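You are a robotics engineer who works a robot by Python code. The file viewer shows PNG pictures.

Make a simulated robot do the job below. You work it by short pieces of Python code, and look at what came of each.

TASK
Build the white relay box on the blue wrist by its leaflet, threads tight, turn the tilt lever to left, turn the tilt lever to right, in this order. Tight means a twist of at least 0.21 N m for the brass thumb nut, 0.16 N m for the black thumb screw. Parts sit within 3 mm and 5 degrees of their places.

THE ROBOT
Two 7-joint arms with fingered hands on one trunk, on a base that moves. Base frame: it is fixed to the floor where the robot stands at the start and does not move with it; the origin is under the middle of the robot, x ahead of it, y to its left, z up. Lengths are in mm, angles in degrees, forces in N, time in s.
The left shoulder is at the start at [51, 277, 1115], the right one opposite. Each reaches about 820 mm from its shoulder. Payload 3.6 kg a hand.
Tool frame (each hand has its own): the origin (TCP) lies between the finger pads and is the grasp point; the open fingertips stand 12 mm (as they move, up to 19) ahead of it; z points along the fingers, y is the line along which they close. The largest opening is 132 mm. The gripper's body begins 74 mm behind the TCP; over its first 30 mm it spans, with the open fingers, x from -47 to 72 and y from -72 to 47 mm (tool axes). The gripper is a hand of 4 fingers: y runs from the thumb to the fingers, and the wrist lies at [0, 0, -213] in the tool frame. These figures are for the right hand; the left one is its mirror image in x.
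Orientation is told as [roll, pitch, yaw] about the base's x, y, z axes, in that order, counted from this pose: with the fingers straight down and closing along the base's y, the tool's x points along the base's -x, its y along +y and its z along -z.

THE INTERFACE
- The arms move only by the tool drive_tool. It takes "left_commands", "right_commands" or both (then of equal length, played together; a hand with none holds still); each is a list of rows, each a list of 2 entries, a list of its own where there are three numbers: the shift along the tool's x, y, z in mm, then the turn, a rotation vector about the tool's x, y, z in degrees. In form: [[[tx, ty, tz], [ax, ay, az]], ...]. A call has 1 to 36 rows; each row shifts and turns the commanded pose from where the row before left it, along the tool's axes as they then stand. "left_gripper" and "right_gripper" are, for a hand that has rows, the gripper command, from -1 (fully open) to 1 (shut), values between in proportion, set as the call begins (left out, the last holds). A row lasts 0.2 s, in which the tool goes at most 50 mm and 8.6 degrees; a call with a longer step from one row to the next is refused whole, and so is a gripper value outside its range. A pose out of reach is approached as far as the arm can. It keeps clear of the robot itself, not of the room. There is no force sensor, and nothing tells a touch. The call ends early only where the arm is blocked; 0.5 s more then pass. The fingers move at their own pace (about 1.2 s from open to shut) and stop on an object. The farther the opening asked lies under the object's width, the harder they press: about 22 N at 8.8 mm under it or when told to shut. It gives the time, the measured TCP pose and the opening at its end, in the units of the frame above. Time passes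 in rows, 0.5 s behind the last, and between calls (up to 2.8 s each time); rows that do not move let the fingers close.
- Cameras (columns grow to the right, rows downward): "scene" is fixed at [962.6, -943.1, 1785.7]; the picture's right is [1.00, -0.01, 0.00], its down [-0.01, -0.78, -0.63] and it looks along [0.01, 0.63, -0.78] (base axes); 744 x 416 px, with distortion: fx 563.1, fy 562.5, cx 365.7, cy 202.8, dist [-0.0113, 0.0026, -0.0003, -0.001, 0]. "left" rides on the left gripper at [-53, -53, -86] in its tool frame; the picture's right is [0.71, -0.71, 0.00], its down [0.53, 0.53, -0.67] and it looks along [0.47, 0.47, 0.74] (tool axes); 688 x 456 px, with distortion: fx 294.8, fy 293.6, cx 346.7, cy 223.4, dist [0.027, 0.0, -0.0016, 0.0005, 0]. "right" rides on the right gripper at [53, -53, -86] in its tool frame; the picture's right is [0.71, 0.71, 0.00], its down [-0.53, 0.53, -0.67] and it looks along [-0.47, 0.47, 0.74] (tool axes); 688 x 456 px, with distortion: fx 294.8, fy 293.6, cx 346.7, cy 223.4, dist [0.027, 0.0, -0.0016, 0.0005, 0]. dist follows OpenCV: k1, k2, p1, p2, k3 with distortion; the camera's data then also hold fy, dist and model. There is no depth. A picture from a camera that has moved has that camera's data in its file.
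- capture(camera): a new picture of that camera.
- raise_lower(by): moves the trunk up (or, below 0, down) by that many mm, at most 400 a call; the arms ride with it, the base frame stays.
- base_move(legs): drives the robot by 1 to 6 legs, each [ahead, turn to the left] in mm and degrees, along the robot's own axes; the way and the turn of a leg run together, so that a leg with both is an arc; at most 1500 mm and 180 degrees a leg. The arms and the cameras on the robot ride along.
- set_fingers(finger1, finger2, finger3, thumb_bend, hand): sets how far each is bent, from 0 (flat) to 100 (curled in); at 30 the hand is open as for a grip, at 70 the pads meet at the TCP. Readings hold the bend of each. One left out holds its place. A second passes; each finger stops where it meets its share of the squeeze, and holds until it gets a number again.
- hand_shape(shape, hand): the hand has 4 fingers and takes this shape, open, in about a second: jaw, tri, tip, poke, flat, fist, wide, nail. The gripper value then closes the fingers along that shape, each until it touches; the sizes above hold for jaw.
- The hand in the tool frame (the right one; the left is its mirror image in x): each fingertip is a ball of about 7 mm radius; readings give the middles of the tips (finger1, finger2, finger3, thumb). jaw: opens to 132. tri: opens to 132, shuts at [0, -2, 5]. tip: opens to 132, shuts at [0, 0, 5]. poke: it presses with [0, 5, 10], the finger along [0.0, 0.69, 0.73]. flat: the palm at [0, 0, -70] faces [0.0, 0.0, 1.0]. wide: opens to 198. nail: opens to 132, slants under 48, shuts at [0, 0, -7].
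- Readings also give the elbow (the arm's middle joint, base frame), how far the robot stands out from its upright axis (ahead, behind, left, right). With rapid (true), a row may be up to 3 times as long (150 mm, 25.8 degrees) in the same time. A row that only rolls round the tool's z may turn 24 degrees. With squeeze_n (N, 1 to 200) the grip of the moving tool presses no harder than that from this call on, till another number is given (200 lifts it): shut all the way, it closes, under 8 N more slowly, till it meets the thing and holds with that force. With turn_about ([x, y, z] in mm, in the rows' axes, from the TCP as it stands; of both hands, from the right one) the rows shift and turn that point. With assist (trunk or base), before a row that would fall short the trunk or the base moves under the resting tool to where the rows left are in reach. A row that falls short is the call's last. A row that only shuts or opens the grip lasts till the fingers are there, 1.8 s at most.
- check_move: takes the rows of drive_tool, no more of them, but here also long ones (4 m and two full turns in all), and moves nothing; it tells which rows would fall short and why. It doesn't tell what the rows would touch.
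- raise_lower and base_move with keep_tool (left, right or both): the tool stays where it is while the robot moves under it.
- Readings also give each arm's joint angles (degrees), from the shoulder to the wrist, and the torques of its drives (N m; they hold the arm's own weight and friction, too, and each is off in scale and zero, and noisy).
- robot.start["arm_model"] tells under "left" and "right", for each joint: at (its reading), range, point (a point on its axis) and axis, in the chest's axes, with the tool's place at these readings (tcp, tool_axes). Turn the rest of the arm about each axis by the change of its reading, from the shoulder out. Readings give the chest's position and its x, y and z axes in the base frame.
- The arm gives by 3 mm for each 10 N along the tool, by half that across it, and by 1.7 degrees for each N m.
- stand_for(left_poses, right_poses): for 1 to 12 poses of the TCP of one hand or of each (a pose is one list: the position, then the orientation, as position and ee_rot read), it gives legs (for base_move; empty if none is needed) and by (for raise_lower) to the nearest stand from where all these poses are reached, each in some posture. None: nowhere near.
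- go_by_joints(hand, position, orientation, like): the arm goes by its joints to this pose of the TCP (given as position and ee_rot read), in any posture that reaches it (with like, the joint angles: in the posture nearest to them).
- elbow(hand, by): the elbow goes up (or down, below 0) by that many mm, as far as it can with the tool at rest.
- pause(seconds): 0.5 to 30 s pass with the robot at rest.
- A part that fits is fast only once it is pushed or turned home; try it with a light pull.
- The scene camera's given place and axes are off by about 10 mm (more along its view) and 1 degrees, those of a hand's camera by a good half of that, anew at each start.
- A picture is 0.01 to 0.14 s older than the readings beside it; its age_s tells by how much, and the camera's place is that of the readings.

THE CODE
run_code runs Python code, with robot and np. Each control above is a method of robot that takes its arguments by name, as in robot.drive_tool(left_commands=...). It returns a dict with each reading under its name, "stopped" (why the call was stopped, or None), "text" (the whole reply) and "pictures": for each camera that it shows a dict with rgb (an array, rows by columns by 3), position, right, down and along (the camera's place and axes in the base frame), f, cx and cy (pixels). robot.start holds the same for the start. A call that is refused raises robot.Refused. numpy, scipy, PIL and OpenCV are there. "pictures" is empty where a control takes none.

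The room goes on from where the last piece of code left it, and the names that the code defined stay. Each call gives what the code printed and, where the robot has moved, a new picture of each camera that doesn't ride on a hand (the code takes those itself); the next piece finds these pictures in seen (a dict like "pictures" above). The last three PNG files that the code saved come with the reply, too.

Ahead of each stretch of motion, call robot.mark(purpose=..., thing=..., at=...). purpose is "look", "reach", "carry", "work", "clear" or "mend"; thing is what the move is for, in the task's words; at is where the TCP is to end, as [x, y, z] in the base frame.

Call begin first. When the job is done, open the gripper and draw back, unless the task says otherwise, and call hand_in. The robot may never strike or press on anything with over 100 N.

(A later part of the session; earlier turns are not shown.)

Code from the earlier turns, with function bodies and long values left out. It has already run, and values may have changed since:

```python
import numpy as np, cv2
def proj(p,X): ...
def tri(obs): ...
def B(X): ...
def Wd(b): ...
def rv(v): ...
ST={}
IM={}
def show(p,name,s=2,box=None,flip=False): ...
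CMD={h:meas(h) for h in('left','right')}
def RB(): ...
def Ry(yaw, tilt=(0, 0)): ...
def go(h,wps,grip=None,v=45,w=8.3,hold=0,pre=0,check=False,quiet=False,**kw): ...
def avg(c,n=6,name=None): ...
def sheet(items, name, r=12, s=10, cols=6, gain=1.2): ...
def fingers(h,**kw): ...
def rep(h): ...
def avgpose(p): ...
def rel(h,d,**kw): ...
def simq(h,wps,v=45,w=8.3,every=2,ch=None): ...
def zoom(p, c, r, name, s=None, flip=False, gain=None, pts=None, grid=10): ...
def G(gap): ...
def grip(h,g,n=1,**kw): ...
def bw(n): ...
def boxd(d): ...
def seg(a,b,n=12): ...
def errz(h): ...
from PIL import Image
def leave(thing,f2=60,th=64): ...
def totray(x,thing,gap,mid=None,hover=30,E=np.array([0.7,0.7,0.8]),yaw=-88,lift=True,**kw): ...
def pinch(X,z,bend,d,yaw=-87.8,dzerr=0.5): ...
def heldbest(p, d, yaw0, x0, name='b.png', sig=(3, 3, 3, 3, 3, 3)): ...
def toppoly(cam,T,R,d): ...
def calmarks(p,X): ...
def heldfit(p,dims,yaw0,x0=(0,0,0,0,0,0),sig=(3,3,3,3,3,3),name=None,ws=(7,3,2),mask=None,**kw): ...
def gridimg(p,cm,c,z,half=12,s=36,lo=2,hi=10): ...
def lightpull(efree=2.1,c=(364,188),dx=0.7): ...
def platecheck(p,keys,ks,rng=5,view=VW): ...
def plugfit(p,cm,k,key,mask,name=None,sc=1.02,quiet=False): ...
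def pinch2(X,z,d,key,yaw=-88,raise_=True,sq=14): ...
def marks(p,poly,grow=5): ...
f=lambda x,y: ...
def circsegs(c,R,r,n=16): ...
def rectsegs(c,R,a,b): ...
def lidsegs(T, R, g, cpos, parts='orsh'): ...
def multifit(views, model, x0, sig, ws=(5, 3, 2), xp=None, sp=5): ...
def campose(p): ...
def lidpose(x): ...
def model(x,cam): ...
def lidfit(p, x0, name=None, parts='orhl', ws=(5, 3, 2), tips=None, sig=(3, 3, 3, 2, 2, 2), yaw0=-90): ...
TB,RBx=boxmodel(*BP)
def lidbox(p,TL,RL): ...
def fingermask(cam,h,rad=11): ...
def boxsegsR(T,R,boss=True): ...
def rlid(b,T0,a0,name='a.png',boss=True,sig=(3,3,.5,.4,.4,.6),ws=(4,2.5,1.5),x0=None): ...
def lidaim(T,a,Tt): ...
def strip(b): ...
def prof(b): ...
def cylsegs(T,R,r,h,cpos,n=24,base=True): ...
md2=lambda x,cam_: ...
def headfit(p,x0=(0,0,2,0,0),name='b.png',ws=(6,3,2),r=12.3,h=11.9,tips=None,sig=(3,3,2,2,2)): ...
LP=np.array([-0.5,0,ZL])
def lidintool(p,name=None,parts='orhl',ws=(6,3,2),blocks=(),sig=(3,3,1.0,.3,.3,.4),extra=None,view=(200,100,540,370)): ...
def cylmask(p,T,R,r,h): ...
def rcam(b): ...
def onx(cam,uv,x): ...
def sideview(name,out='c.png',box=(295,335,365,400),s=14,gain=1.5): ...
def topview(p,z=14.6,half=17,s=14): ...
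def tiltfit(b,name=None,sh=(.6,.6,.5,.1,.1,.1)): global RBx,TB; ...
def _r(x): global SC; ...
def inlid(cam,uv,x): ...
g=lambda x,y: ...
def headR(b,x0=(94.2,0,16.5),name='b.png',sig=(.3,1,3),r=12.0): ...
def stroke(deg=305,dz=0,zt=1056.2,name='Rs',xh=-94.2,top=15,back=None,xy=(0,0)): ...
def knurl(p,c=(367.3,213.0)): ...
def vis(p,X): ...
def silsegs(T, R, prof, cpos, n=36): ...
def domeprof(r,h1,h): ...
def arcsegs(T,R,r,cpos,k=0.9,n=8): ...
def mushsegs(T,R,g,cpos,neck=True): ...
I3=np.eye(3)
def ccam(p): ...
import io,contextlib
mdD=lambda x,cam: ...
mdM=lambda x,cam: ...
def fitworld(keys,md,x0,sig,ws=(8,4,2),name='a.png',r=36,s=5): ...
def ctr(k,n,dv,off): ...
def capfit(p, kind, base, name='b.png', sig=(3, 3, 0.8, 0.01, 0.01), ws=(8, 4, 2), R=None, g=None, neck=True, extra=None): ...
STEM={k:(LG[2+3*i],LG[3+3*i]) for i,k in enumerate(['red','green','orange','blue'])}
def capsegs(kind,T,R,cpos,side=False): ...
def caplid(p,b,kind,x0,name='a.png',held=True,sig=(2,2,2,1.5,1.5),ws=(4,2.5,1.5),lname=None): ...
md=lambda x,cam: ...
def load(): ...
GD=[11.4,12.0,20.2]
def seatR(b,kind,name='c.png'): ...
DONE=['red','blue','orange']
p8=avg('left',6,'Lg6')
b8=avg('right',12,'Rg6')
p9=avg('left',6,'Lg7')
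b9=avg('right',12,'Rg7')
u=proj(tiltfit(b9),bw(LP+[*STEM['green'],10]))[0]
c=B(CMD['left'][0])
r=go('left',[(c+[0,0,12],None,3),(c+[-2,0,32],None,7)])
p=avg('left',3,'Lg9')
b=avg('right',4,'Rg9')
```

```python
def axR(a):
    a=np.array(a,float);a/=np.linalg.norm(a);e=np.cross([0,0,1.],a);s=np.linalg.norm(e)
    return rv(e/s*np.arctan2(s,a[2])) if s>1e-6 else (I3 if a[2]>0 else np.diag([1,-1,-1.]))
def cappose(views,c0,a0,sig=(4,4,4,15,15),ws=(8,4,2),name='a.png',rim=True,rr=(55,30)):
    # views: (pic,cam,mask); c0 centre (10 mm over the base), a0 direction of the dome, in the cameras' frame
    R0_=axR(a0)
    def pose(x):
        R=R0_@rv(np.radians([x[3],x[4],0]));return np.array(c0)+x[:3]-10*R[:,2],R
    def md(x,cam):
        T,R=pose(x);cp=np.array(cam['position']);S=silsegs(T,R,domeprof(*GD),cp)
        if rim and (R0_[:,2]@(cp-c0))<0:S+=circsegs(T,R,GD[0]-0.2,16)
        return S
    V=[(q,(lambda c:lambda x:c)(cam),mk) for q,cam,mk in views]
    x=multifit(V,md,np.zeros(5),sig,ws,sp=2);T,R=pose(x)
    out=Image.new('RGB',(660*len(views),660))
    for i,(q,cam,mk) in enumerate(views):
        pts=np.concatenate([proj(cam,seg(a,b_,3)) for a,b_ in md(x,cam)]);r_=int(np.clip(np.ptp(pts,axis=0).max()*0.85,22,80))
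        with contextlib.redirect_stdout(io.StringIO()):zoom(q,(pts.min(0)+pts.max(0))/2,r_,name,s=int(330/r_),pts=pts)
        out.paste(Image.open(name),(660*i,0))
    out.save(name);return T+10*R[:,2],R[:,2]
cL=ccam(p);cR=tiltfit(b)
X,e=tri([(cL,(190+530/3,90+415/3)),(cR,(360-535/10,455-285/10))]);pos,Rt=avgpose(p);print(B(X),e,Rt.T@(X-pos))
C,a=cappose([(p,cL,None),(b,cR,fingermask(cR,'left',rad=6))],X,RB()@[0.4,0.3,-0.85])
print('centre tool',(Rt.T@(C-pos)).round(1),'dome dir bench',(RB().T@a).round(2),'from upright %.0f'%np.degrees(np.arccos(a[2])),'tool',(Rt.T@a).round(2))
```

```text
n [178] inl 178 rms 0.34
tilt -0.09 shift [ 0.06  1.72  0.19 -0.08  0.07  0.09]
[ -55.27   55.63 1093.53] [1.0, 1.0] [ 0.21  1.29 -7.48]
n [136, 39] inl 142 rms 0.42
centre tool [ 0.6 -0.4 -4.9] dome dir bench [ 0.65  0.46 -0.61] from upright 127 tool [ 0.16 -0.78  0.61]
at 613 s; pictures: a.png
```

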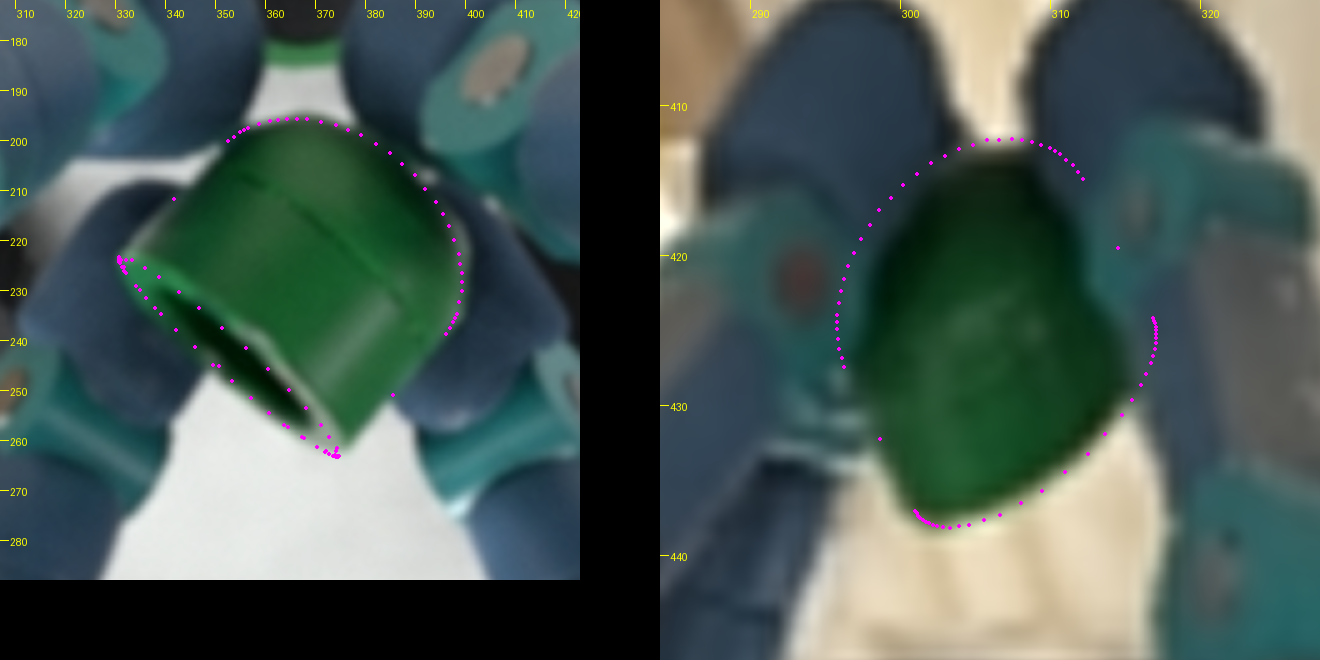

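```python
def RL(yaw,psi,th): return Ry(yaw,(-th*np.sin(np.radians(psi)),th*np.cos(np.radians(psi))))
def lidB(x): return B(bw(LP+np.array(x,float)))
for yaw0,psi,roll in [(155,155,-180),(-175,185,180)]:
    print('---- yaw',yaw0)
    mid=(47+yaw0)/2
    W=[(lidB([-60,0,48]),mid),(lidB([-68,-42,40]),yaw0),(lidB([-68,-42,16.2]),yaw0),(lidB([-70,-41,16]),RL(yaw0,psi,45)),(lidB([-72,-35,55]),RL(yaw0,psi,45)),(lidB([-64,0,60]),RL(yaw0+roll/2,psi,45)),(lidB([-55,45,45]),RL(yaw0+roll,psi,45)),(lidB([-55,45,20]),RL(yaw0+roll,psi,45))]
    simq('left',W,every=3)
```

```text
---- yaw 155
1 [ -56.   48. 1085.] [ 83.  37. -81. 113. -94.  82.  57.] 0.2 [-341.   29. 1342.] 349
4 [ -59.   30. 1087.] [ 83.  37. -80. 117. -95.  82.  83.] 0.1 [-345.   28. 1341.] 362
7 [ -61.   11. 1089.] [ 82.  38. -80. 121. -95.  83. 110.] 0.1 [-348.   27. 1338.] 367
10 [ -64.   -7. 1085.] [ 81.  37. -80. 124. -97.  84. 136.] 0.1 [-350.   26. 1331.] 368
13 [ -67.  -25. 1082.] [ 79.  37. -79. 128. -99.  85. 163.] 0.2 [-351.   25. 1323.] 366
16 [ -68.  -31. 1057.] [  64.   39.  -70.  129. -105.   88.  164.] 0.0 [-382.   -1. 1252.] 351
19 [ -69.  -30. 1057.] [ 51.  49. -62. 127. -95.  70. 145.] 0.0 [-447.  -53. 1226.] 342
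22 [ -72.  -24. 1095.] [ 46.  54. -54. 124. -78.  64. 131.] 0.0 [-472.  -78. 1224.] 322
25 [ -70.  -14. 1097.] [ 46.  52. -52. 122. -78.  67. 106.] 0.1 [-467.  -75. 1218.] 314
28 [ -69.   -5. 1098.] [ 45.  50. -50. 120. -78.  69.  80.] 0.1 [-460.  -72. 1212.] 307
31 [ -67.    5. 1100.] [ 45.  49. -49. 117. -78.  71.  55.] 0.1 [-454.  -70. 1207.] 300
34 [ -65.   15. 1099.] [ 45.  47. -47. 115. -79.  73.  30.] 0.1 [-446.  -67. 1201.] 291
37 [ -63.   28. 1095.] [ 45.  45. -46. 112. -80.  75.   4.] 0.1 [-438.  -64. 1194.] 279
40 [ -61.   40. 1091.] [ 45.  43. -45. 108. -80.  77. -22.] 0.1 [-429.  -61. 1188.] 267
43 [ -59.   52. 1087.] [ 45.  41. -44. 105. -81.  78. -49.] 0.1 [-420.  -58. 1183.] 254
---- yaw -175
1 [ -55.   51. 1085.] [ 84.  36. -81. 112. -94.  81.  41.] 0.1 [-340.   29. 1343.] 347
4 [ -57.   42. 1086.] [ 84.  37. -82. 114. -94.  81.  19.] 0.1 [-342.   29. 1346.] 355
7 [ -58.   33. 1086.] [ 85.  37. -82. 116. -94.  80.  -3.] 0.1 [-343.   29. 1349.] 362
10 [ -60.   24. 1087.] [ 85.  38. -83. 118. -94.  80. -25.] 0.1 [-344.   28. 1352.] 369
13 [ -61.   15. 1088.] [ 86.  38. -83. 120. -94.  80. -47.] 0.1 [-345.   28. 1356.] 373
16 [ -62.    5. 1087.] [ 86.  38. -84. 122. -94.  79. -69.] 0.1 [-345.   28. 1358.] 376
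19 [ -64.   -4. 1086.] [ 86.  38. -85. 124. -95.  78. -91.] 0.1 [-345.   28. 1359.] 379
22 [ -65.  -13. 1084.] [  87.   38.  -86.  126.  -95.   78. -113.] 0.1 [-344.   28. 1361.] 382
25 [ -67.  -22. 1082.] [  87.   38.  -87.  127.  -96.   77. -135.] 0.1 [-343.   28. 1364.] 385
28 [ -68.  -31. 1080.] [  88.   38.  -88.  129.  -96.   76. -157.] 0.1 [-342.   29. 1366.] 387
31 [ -69.  -30. 1057.] [  79.   47.  -89.  135. -110.   63. -159.] 0.0 [-401.    5. 1333.] 382
34 [ -70.  -30. 1057.] [  65.   61.  -87.  138. -121.   40. -168.] 0.0 [-477.  -54. 1303.] 385
37 [ -72.  -21. 1096.] [  71.   68.  -90.  140. -115.   28. -164.] 0.2 [-493.  -67. 1341.] 386
40 [ -70.  -11. 1097.] [  68.   67.  -85.  138. -110.   30. -144.] 0.2 [-494.  -68. 1330.] 378
43 [ -68.   -1. 1099.] [  65.   66.  -81.  136. -106.   32. -123.] 0.2 [-494.  -68. 1320.] 370
46 [ -66.    8. 1100.] [  63.   65.  -78.  134. -104.   35. -102.] 0.2 [-492.  -68. 1311.] 362
49 [ -64.   20. 1098.] [  61.   64.  -75.  132. -101.   36.  -81.] 0.2 [-489.  -66. 1301.] 351
52 [ -62.   32. 1094.] [ 60.  62. -73. 129. -99.  38. -59.] 0.2 [-485.  -64. 1292.] 339
55 [ -60.   44. 1090.] [ 59.  60. -71. 126. -97.  39. -38.] 0.2 [-481.  -62. 1283.] 326
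58 [ -58.   57. 1086.] [ 58.  59. -70. 123. -96.  40. -16.] 0.2 [-476.  -59. 1275.] 313
at 613 s; pictures: none, as the robot has not moved
```

```python
SP=np.array([-71,-44.])
robot.mark(purpose='mend',thing='green cap',at=[float(v) for v in bw(LP+[*SP,16.5]).round(0)])
e=np.array([-0.3,-2.0,-1.8])
r=go('left',[(lidB([-62,0,44])+e,100),(lidB([*SP,40])+e,152),(lidB([*SP,27])+e,152,7)],w=7.5);print(ST['left_fingertips'],ST['left_finger_gap'])
p=avg('left',4,'Lg10');b=avg('right',6,'Rg10');show(p['rgb']*1.2,'b.png',2)
cR=tiltfit(b);pos,Rt=avgpose(p);print('TCP in lid',(RBx.T@(pos-bw(LP))).round(1))
C,a=cappose([(p,ccam(p),None)],pos+Rt@[0.6,-0.4,-4.9],Rt@[0.16,-0.78,0.61],sig=(2,2,1,15,15))
print('centre tool',(Rt.T@(C-pos)).round(1),'dome dir bench',(RB().T@a).round(2),'from upright %.0f'%np.degrees(np.arccos(a[2])),'tool',(Rt.T@a).round(2))
show(b['rgb']*1.4,'c.png',10,(320,355,420,455),flip=True)
```

```text
left joints allow a turn about the tool's z of: [340.0, 0.0]
left B [ -71.28  -32.97 1067.06] yaw 151.9 err [-0.05  1.91  1.38] rot [-0.1  -0.2  -0.13] read [0.9 2.9 1.3] gap 14.6 q [  75.   36.  -80.  129. -103.   86.  168.]
[[-14.1, -0.6, 4.6], [0.1, 14.3, 5.3], [13.7, -0.5, 4.0], [0.9, -14.1, 5.6]] 14.6
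n [174] inl 174 rms 0.33
tilt -0.04 shift [ 0.14  1.74  0.15 -0.08  0.06  0.09]
TCP in lid [-71.5 -44.1  26.5]
n [111] inl 80 rms 0.39
centre tool [ 1.5 -0.8 -4. ] dome dir bench [-0.67  0.56 -0.48] from upright 119 tool [ 0.17 -0.86  0.48]
at 617 s; pictures: scene, b.png, a.png, c.png
```

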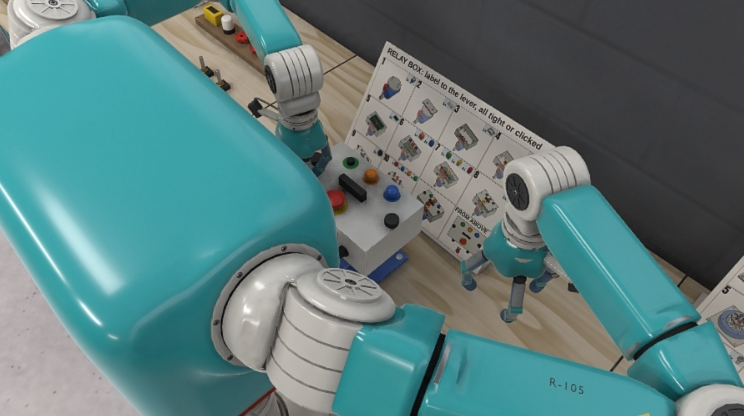

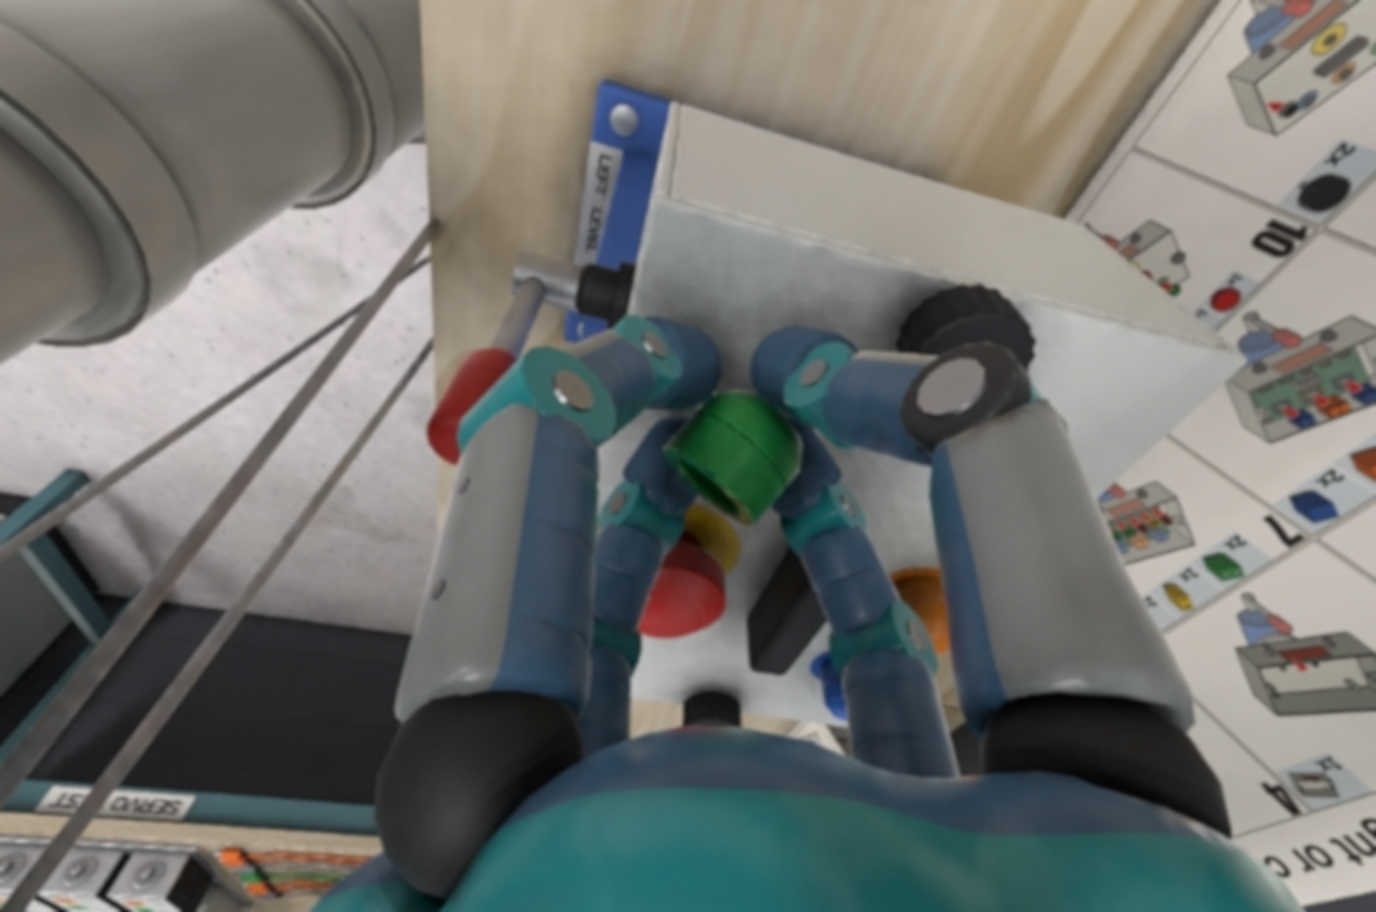

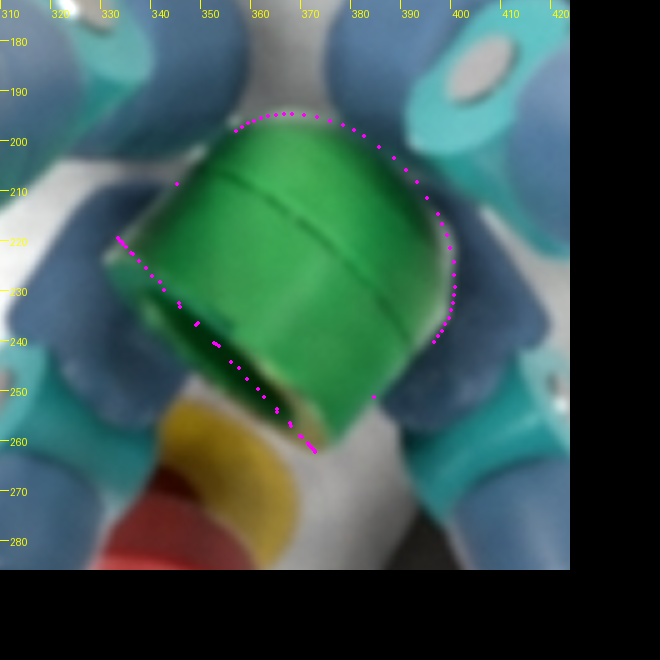

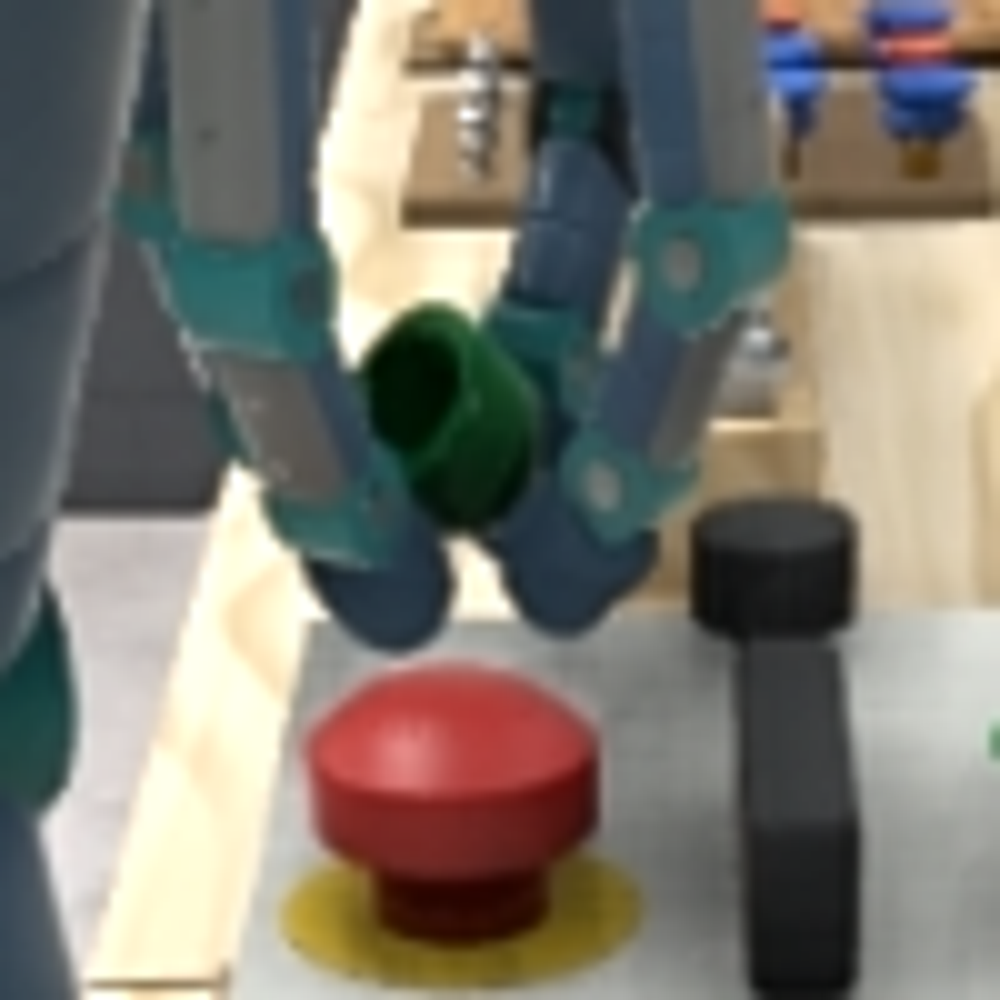

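```python
r=rel('left',[0,0,-10.0],v=5);print(errz('left'))
grip('left',G(21.5),squeeze_n=6)
p=avg('left',3,'Lg11');b=avg('right',4,'Rg11');rep('left')
sheet([('left',p,(367,205))],'a.png',r=75,s=5,cols=1)
show(b['rgb']*1.4,'c.png',10,(320,355,420,455),flip=True)
```

```text
left joints allow a turn about the tool's z of: [340.0, -10.0]
left B [ -71.42  -32.9  1057.39] yaw 151.9 err [-0.2   1.98  1.7 ] rot [-0.13 -0.22 -0.12] read [0.7 2.3 2.1] gap 14.6 q [  74.   36.  -81.  128. -105.   86.  168.]
1.9091907325450848
left t 617.9 gap 20.8 [64.0, 64.0, 64.0, 64.0] [[-16.4, 0.4, 5.2], [1.0, 17.5, 4.3], [16.5, 0.1, 3.9], [0.2, -17.7, 5.3]]
left B [ -71.32  -32.97 1057.6 ] yaw 151.9 err [-0.1   1.91  1.92] rot [-0.11 -0.23 -0.14] read [0.7 2.2 2.3] gap 20.8 q [  74.   36.  -81.  128. -105.   86.  168.]
at 618 s; pictures: scene, a.png, c.png
```

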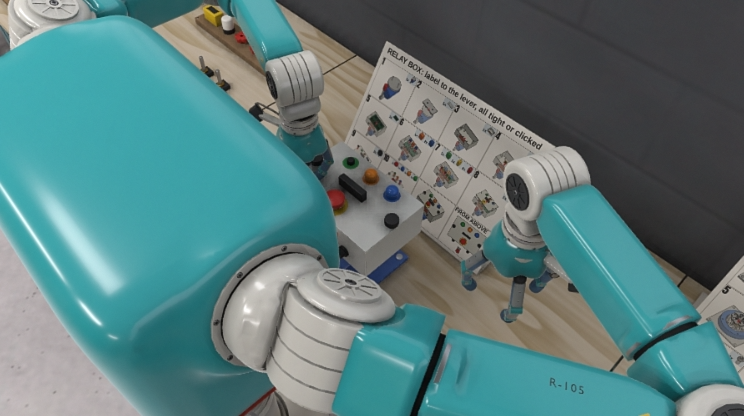

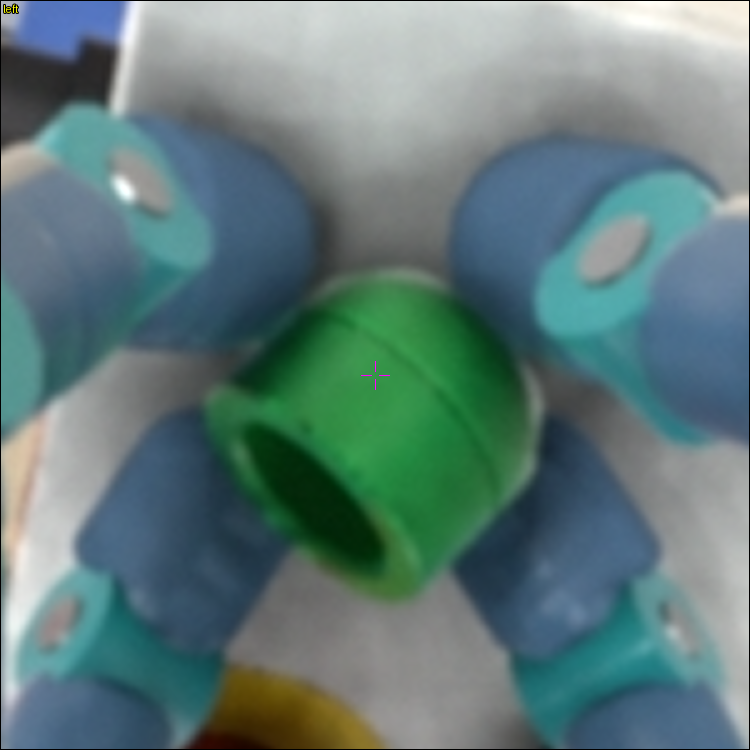

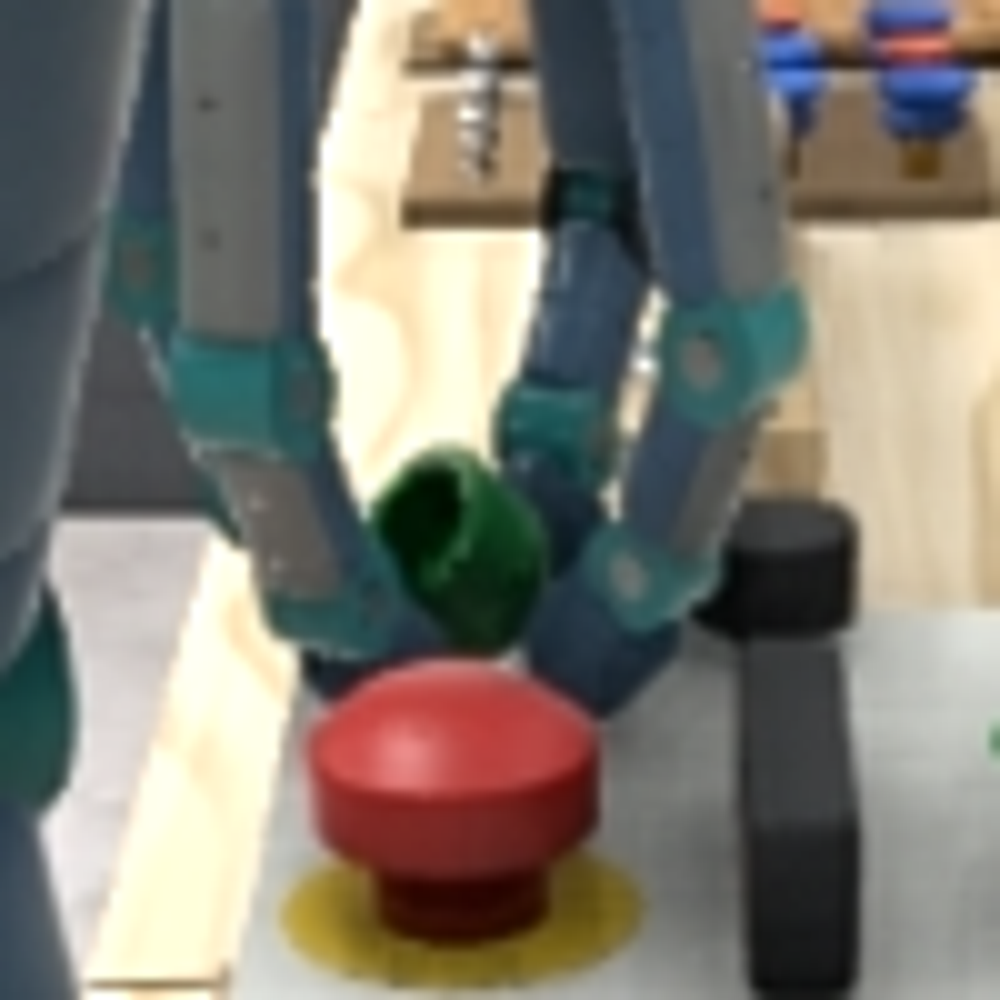

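```python
fingers('left',finger2=58)
p=avg('left',3,'Lg12');b=avg('right',4,'Rg12');rep('left')
sheet([('left',p,(367,205))],'a.png',r=75,s=5,cols=1)
show(b['rgb']*1.4,'c.png',10,(320,355,420,455),flip=True)
```

```text
left bend [64.0, 60.0, 64.0, 63.0] tips [[-16.4, 0.4, 5.2], [-0.4, 21.4, 5.5], [16.5, 0.1, 3.9], [0.2, -17.7, 5.3]] gap 9.4
left B [ -71.36  -33.01 1057.6 ] yaw 151.9 err [-0.14  1.87  1.92] rot [-0.11 -0.23 -0.14] read [0.7 2.2 2.3] gap 9.4 q [  74.   36.  -81.  128. -105.   86.  168.]
at 619 s; pictures: scene, a.png, c.png
```

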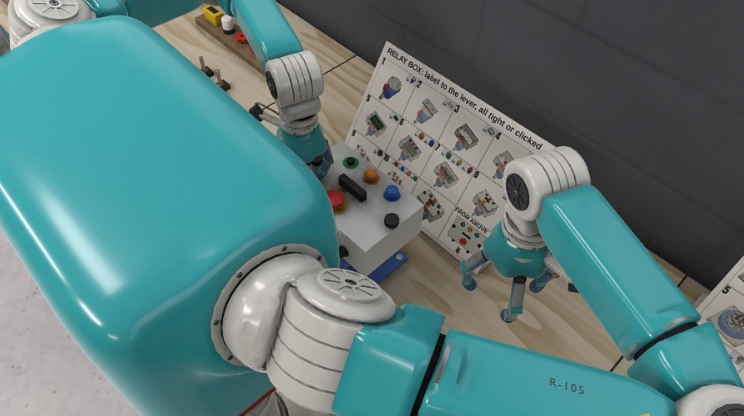

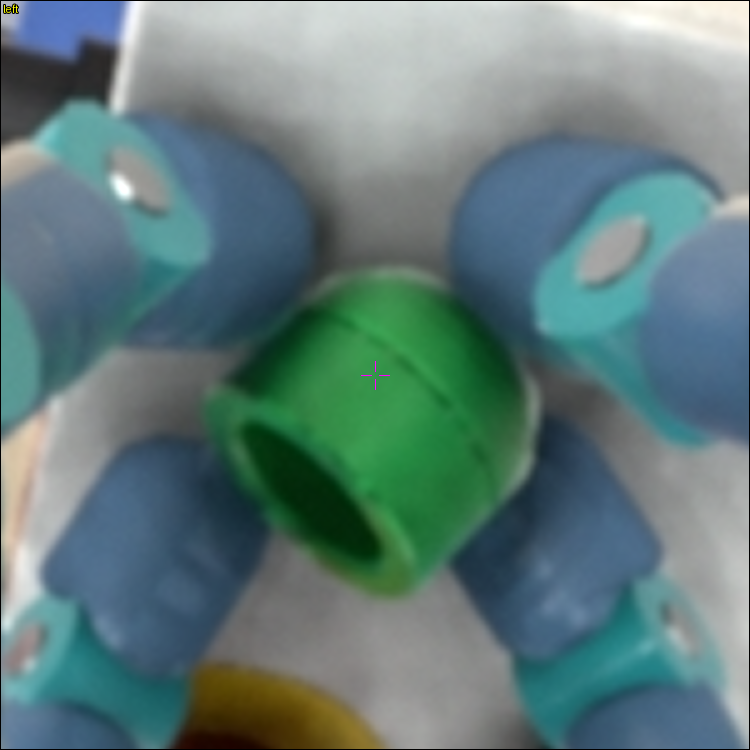

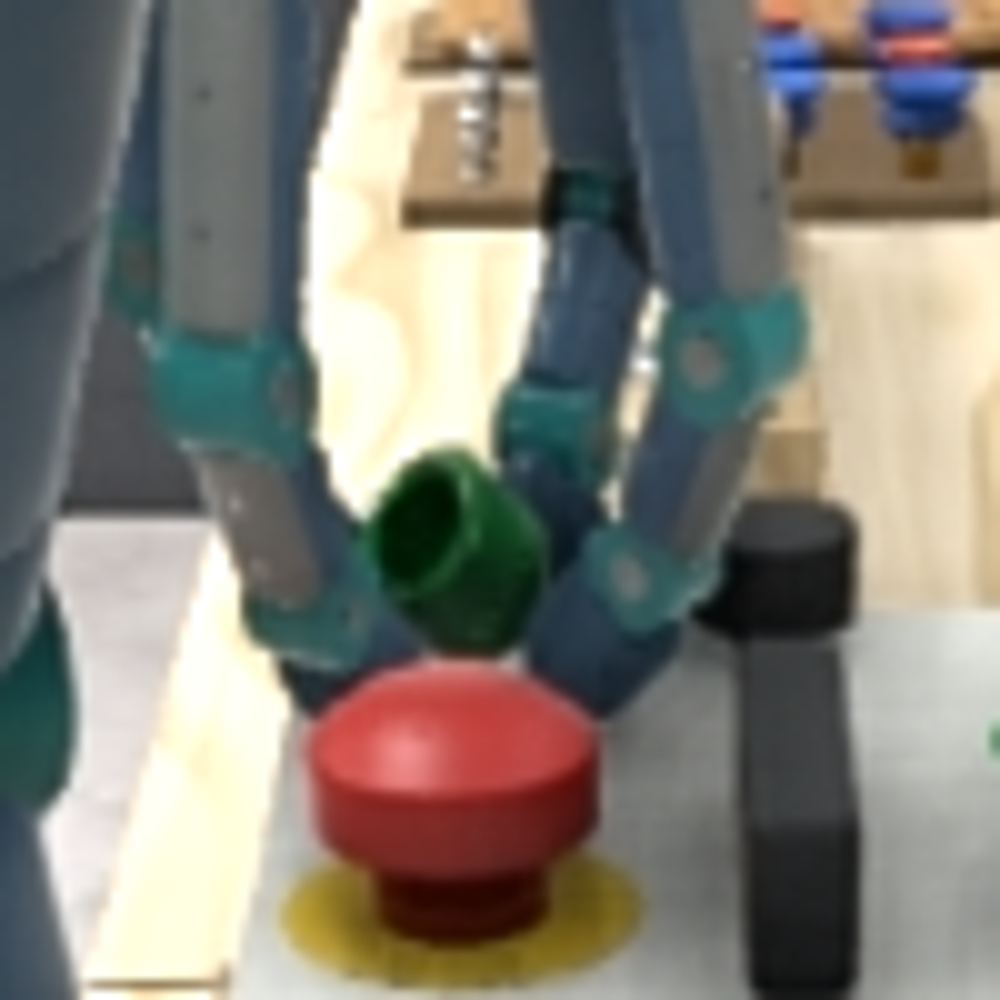

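```python
fingers('left',finger2=55)
fingers('left',thumb_bend=68)
p=avg('left',3,'Lg13');b=avg('right',4,'Rg13');rep('left')
sheet([('left',p,(367,205))],'a.png',r=75,s=5,cols=1)
show(b['rgb']*1.4,'c.png',10,(320,355,420,455),flip=True)
```

```text
left bend [64.0, 57.0, 64.0, 63.0] tips [[-16.4, 0.4, 5.2], [0.2, 28.9, 6.4], [16.5, 0.1, 3.9], [0.2, -17.7, 5.3]] gap 9.4
left bend [63.0, 55.0, 63.0, 68.0] tips [[-16.4, 0.4, 5.2], [-0.6, 30.6, 5.9], [16.5, 0.1, 3.9], [0.5, -10.0, 4.4]] gap 5.5
left B [ -71.36  -33.01 1057.65] yaw 151.9 err [-0.14  1.87  1.97] rot [-0.11 -0.23 -0.14] read [0.7 2.2 2.4] gap 5.5 q [  74.   36.  -81.  128. -105.   86.  168.]
at 622 s; pictures: scene, a.png, c.png
```

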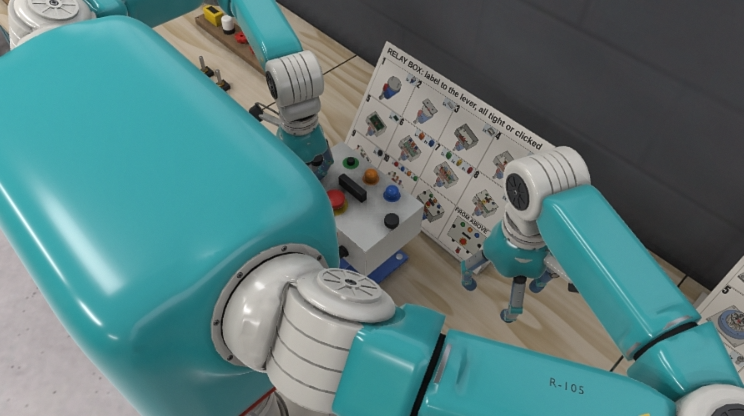

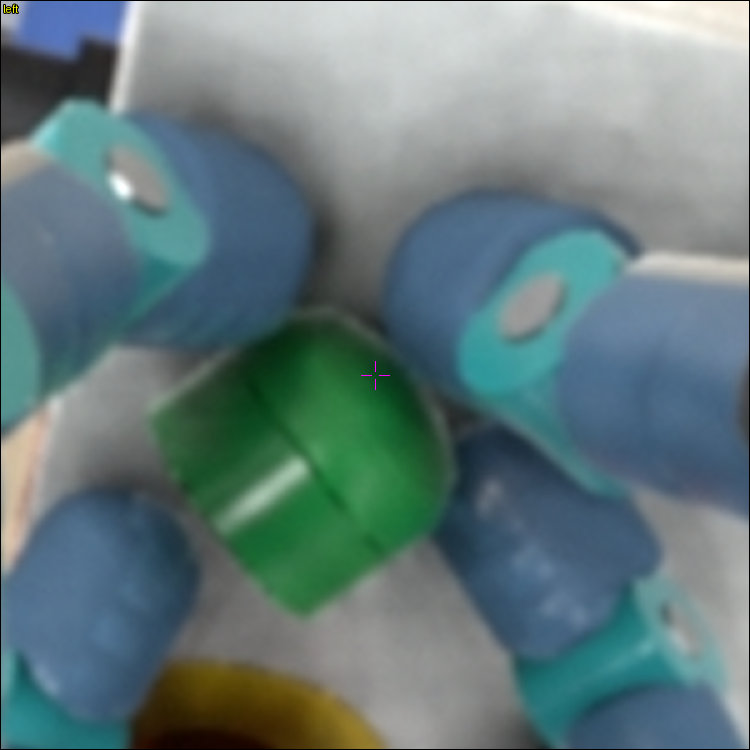

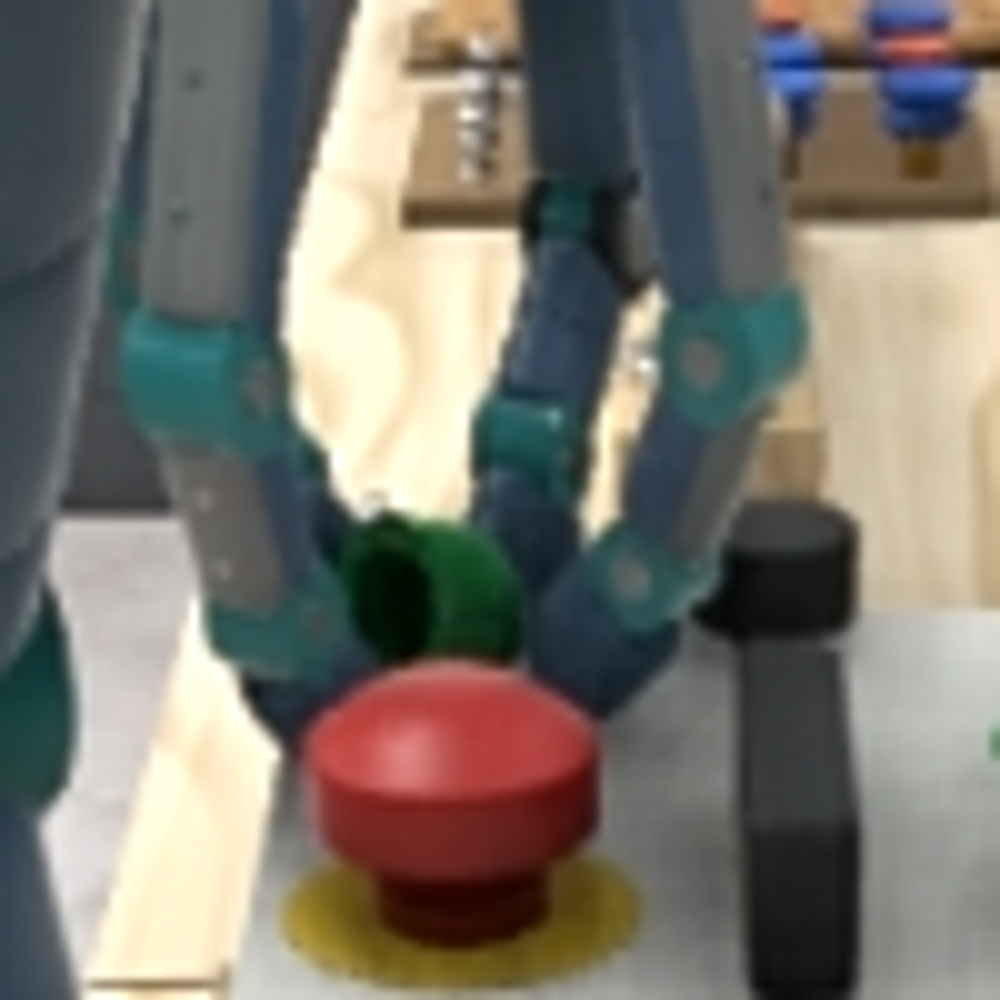

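```python
GD=[11.4,13.5,20.2]
def capnow(p,b,c0,a0,sig=(3,3,3,15,15),ws=(6,3,2),useR=True,rim=True):
    cR=tiltfit(b);pos,Rt=avgpose(p);V=[(p,ccam(p),None)]
    if useR:
        mk=fingermask(cR,'left',rad=7);m=np.zeros((456,688),np.uint8)
        for k in DONE:
            P=np.concatenate([proj(cR,np.array(s)) for s in capsegs(k,bw(LP+[*STEM[k],0.6]),RBx,np.array(cR['position']))]);cv2.fillConvexPoly(m,cv2.convexHull(P.round().astype(np.int32)),1)
        V.append((b,cR,mk|(cv2.dilate(m,np.ones((3,3),np.uint8))>0)))
    C,a=cappose(V,pos+Rt@np.array(c0,float),Rt@np.array(a0,float),sig=sig,ws=ws,rim=rim)
    print('centre tool',(Rt.T@(C-pos)).round(1),'lid',(RBx.T@(C-bw(LP))).round(1),'from upright %.0f'%np.degrees(np.arccos(a[2])),'az %.0f'%np.degrees(np.arctan2(*(RB().T@a)[1::-1])),'tool',(Rt.T@a).round(2))
    return C,a
C,a=capnow(p,b,[0.5,7,1],[0.2,-0.95,0.2],ws=(8,4,2))
```

```text
n [166] inl 166 rms 0.33
tilt -0.07 shift [ 0.11  1.74  0.28 -0.06  0.08  0.09]
n [67, 13] inl 67 rms 0.33
centre tool [2.8 9.  6.2] lid [-62.3 -46.2  11. ] from upright 97 az 144 tool [ 0.14 -0.98  0.13]
at 622 s; pictures: a.png
```

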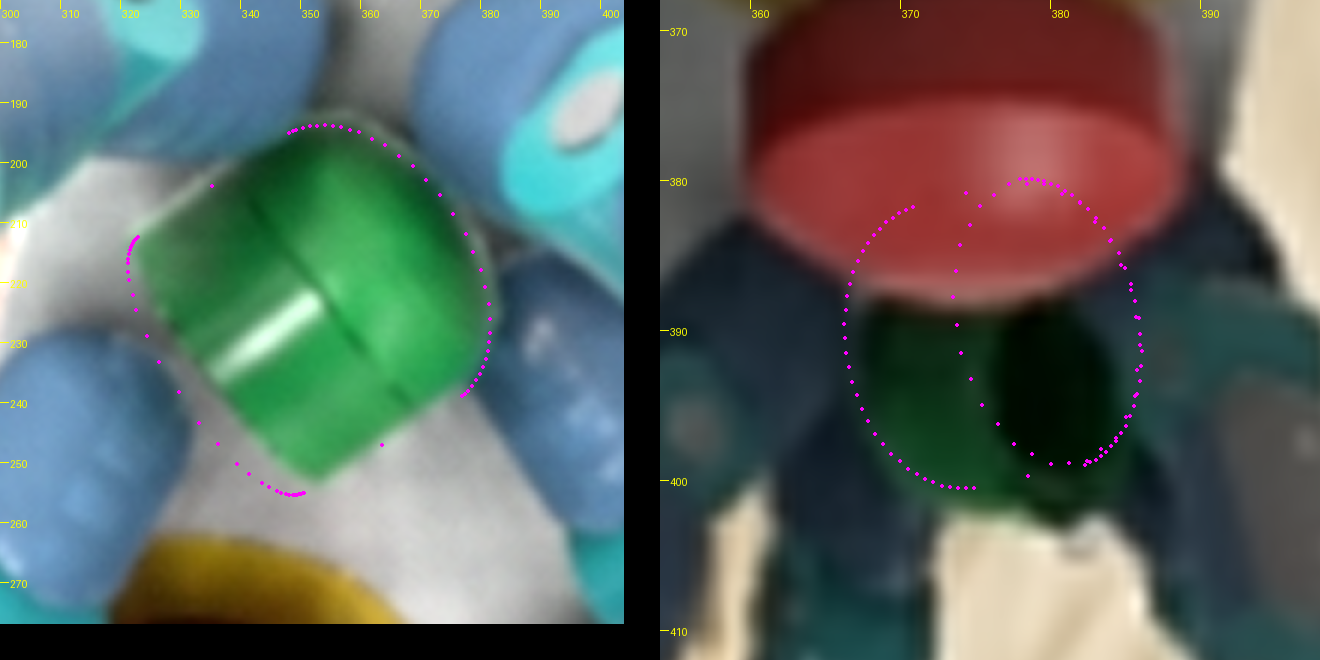

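```python
C,a=capnow(p,b,[0.8,6.8,3.2],[0.2,-0.9,0.38],ws=(4,2.5,1.5),sig=(2,2,2,10,10),rim=False)
```

```text
n [168] inl 168 rms 0.33
tilt -0.07 shift [ 0.1   1.74  0.29 -0.06  0.08  0.09]
n [58, 11] inl 67 rms 0.38
centre tool [2.1 7.9 4.5] lid [-63.6 -46.3  12.7] from upright 111 az 137 tool [ 0.25 -0.9   0.36]
at 622 s; pictures: a.png
```

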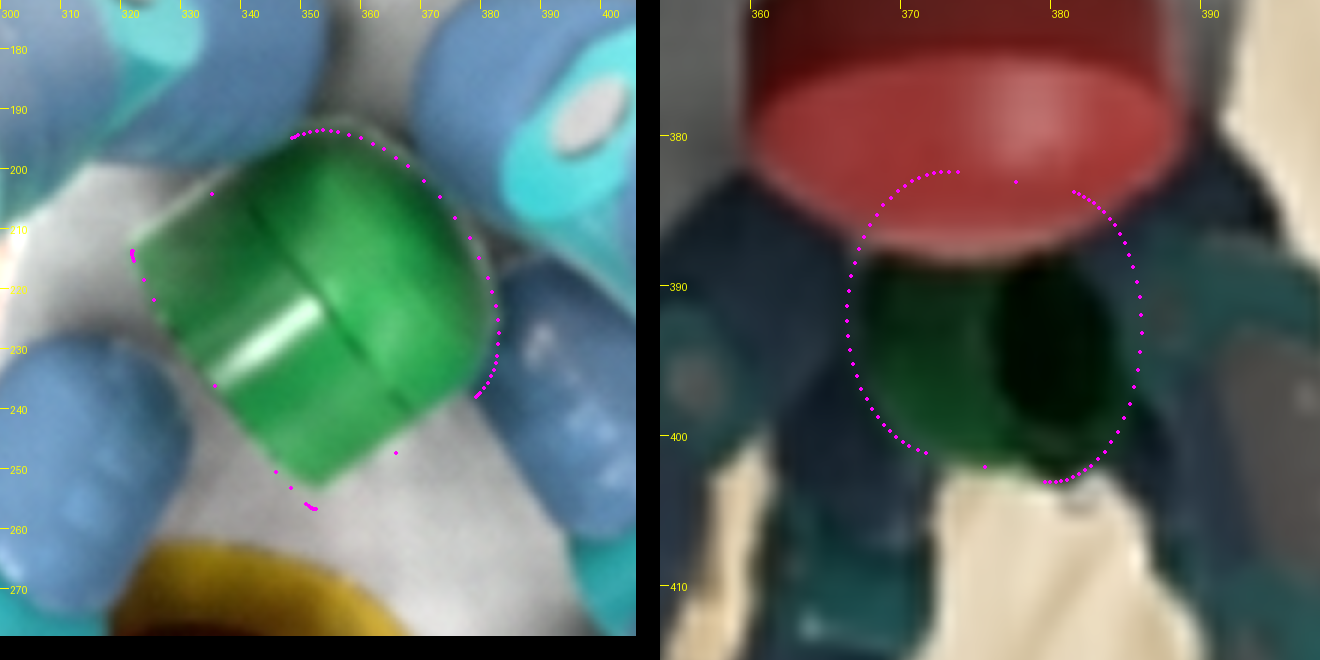

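```python
fingers('left',finger1=59,finger3=59)
p=avg('left',3,'Lg14');b=avg('right',4,'Rg14');rep('left')
sheet([('before',IM['Lg13'],(360,215)),('left',p,(360,215))],'b.png',r=70,s=5,cols=2)
C,a=capnow(p,b,[1.5,7.9,5],[0.25,-0.93,0.25],ws=(6,3,1.5),sig=(2,2,2,10,10),rim=False)
```

```text
left bend [60.0, 55.0, 60.0, 68.0] tips [[-23.0, -0.1, 5.1], [-0.6, 30.6, 5.9], [23.4, 0.2, 5.2], [0.5, -10.0, 4.4]] gap 10.1
left B [ -71.36  -33.01 1057.65] yaw 151.9 err [-0.14  1.87  1.97] rot [-0.11 -0.23 -0.14] read [0.7 2.2 2.4] gap 10.1 q [  74.   36.  -81.  128. -105.   86.  168.]
n [170] inl 170 rms 0.33
tilt -0.06 shift [ 0.2   1.82  0.29 -0.06  0.08  0.06]
n [71, 16] inl 87 rms 0.27
centre tool [3.2 8.1 4.9] lid [-62.9 -45.4  12.3] from upright 112 az 139 tool [ 0.21 -0.9   0.37]
at 623 s; pictures: scene, b.png, a.png
```

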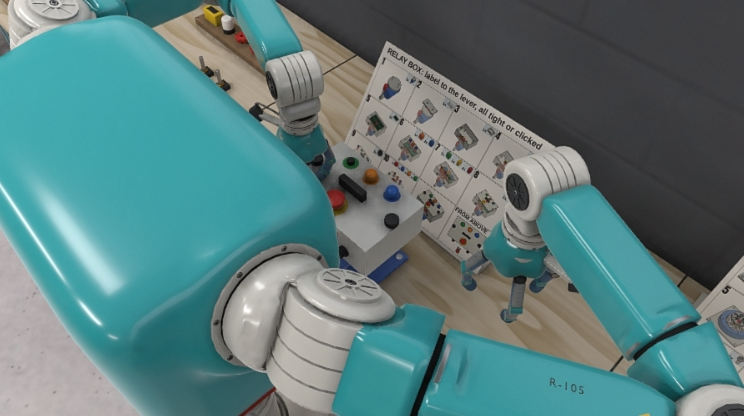

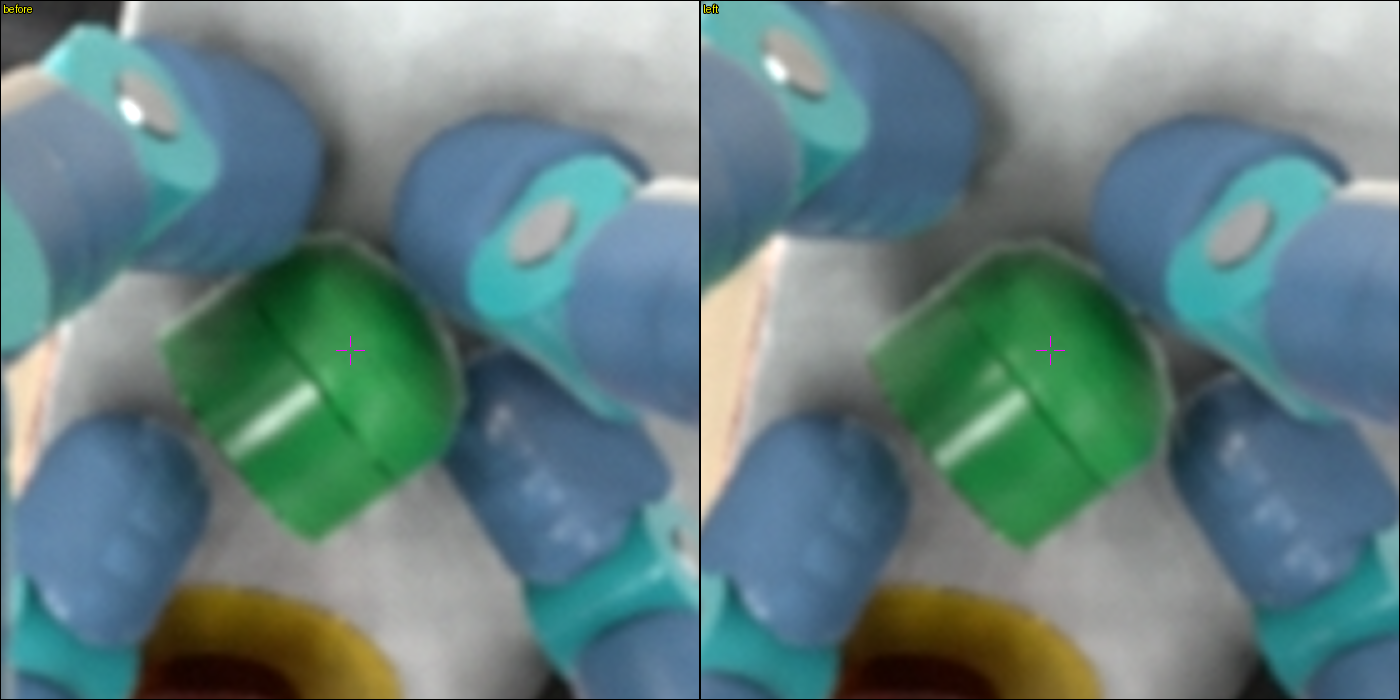

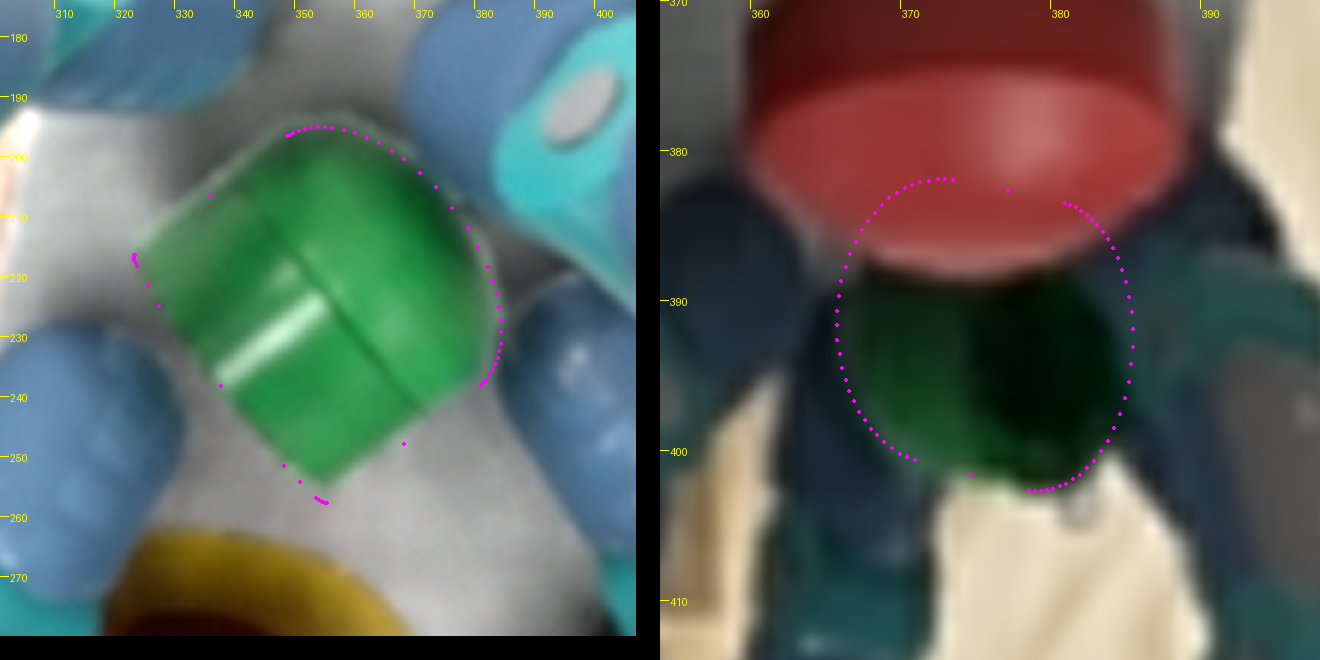

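```python
fingers('left',finger2=52)
fingers('left',thumb_bend=71)
p=avg('left',3,'Lg15');b=avg('right',4,'Rg15');rep('left')
sheet([('before',IM['Lg14'],(355,220)),('left',p,(355,220))],'b.png',r=70,s=5,cols=2)
C,a=capnow(p,b,[3.5,12,5.5],[0.25,-0.95,0.1],ws=(8,4,2),sig=(3,3,2,12,12),rim=False)
```

```text
left bend [59.0, 52.0, 59.0, 68.0] tips [[-24.7, -0.2, 4.8], [-0.3, 36.6, 5.9], [25.3, 0.1, 5.4], [0.5, -10.0, 4.4]] gap 11.9
left bend [59.0, 52.0, 59.0, 71.0] tips [[-24.7, -0.2, 4.8], [-0.3, 36.6, 5.9], [25.3, 0.1, 5.4], [-0.5, -4.9, 4.0]] gap 10.5
left B [ -71.36  -33.01 1057.65] yaw 151.9 err [-0.13  1.87  1.97] rot [-0.11 -0.23 -0.14] read [0.7 2.2 2.4] gap 10.5 q [  74.   36.  -81.  128. -105.   86.  168.]
n [167] inl 167 rms 0.31
tilt -0.03 shift [ 0.22  1.8   0.26 -0.06  0.07  0.06]
n [87, 16] inl 99 rms 0.35
centre tool [ 4.3 15.3  9.5] lid [-56.2 -48.1   7.6] from upright 89 az 142 tool [ 0.17 -0.98 -0.03]
at 625 s; pictures: scene, b.png, a.png
```

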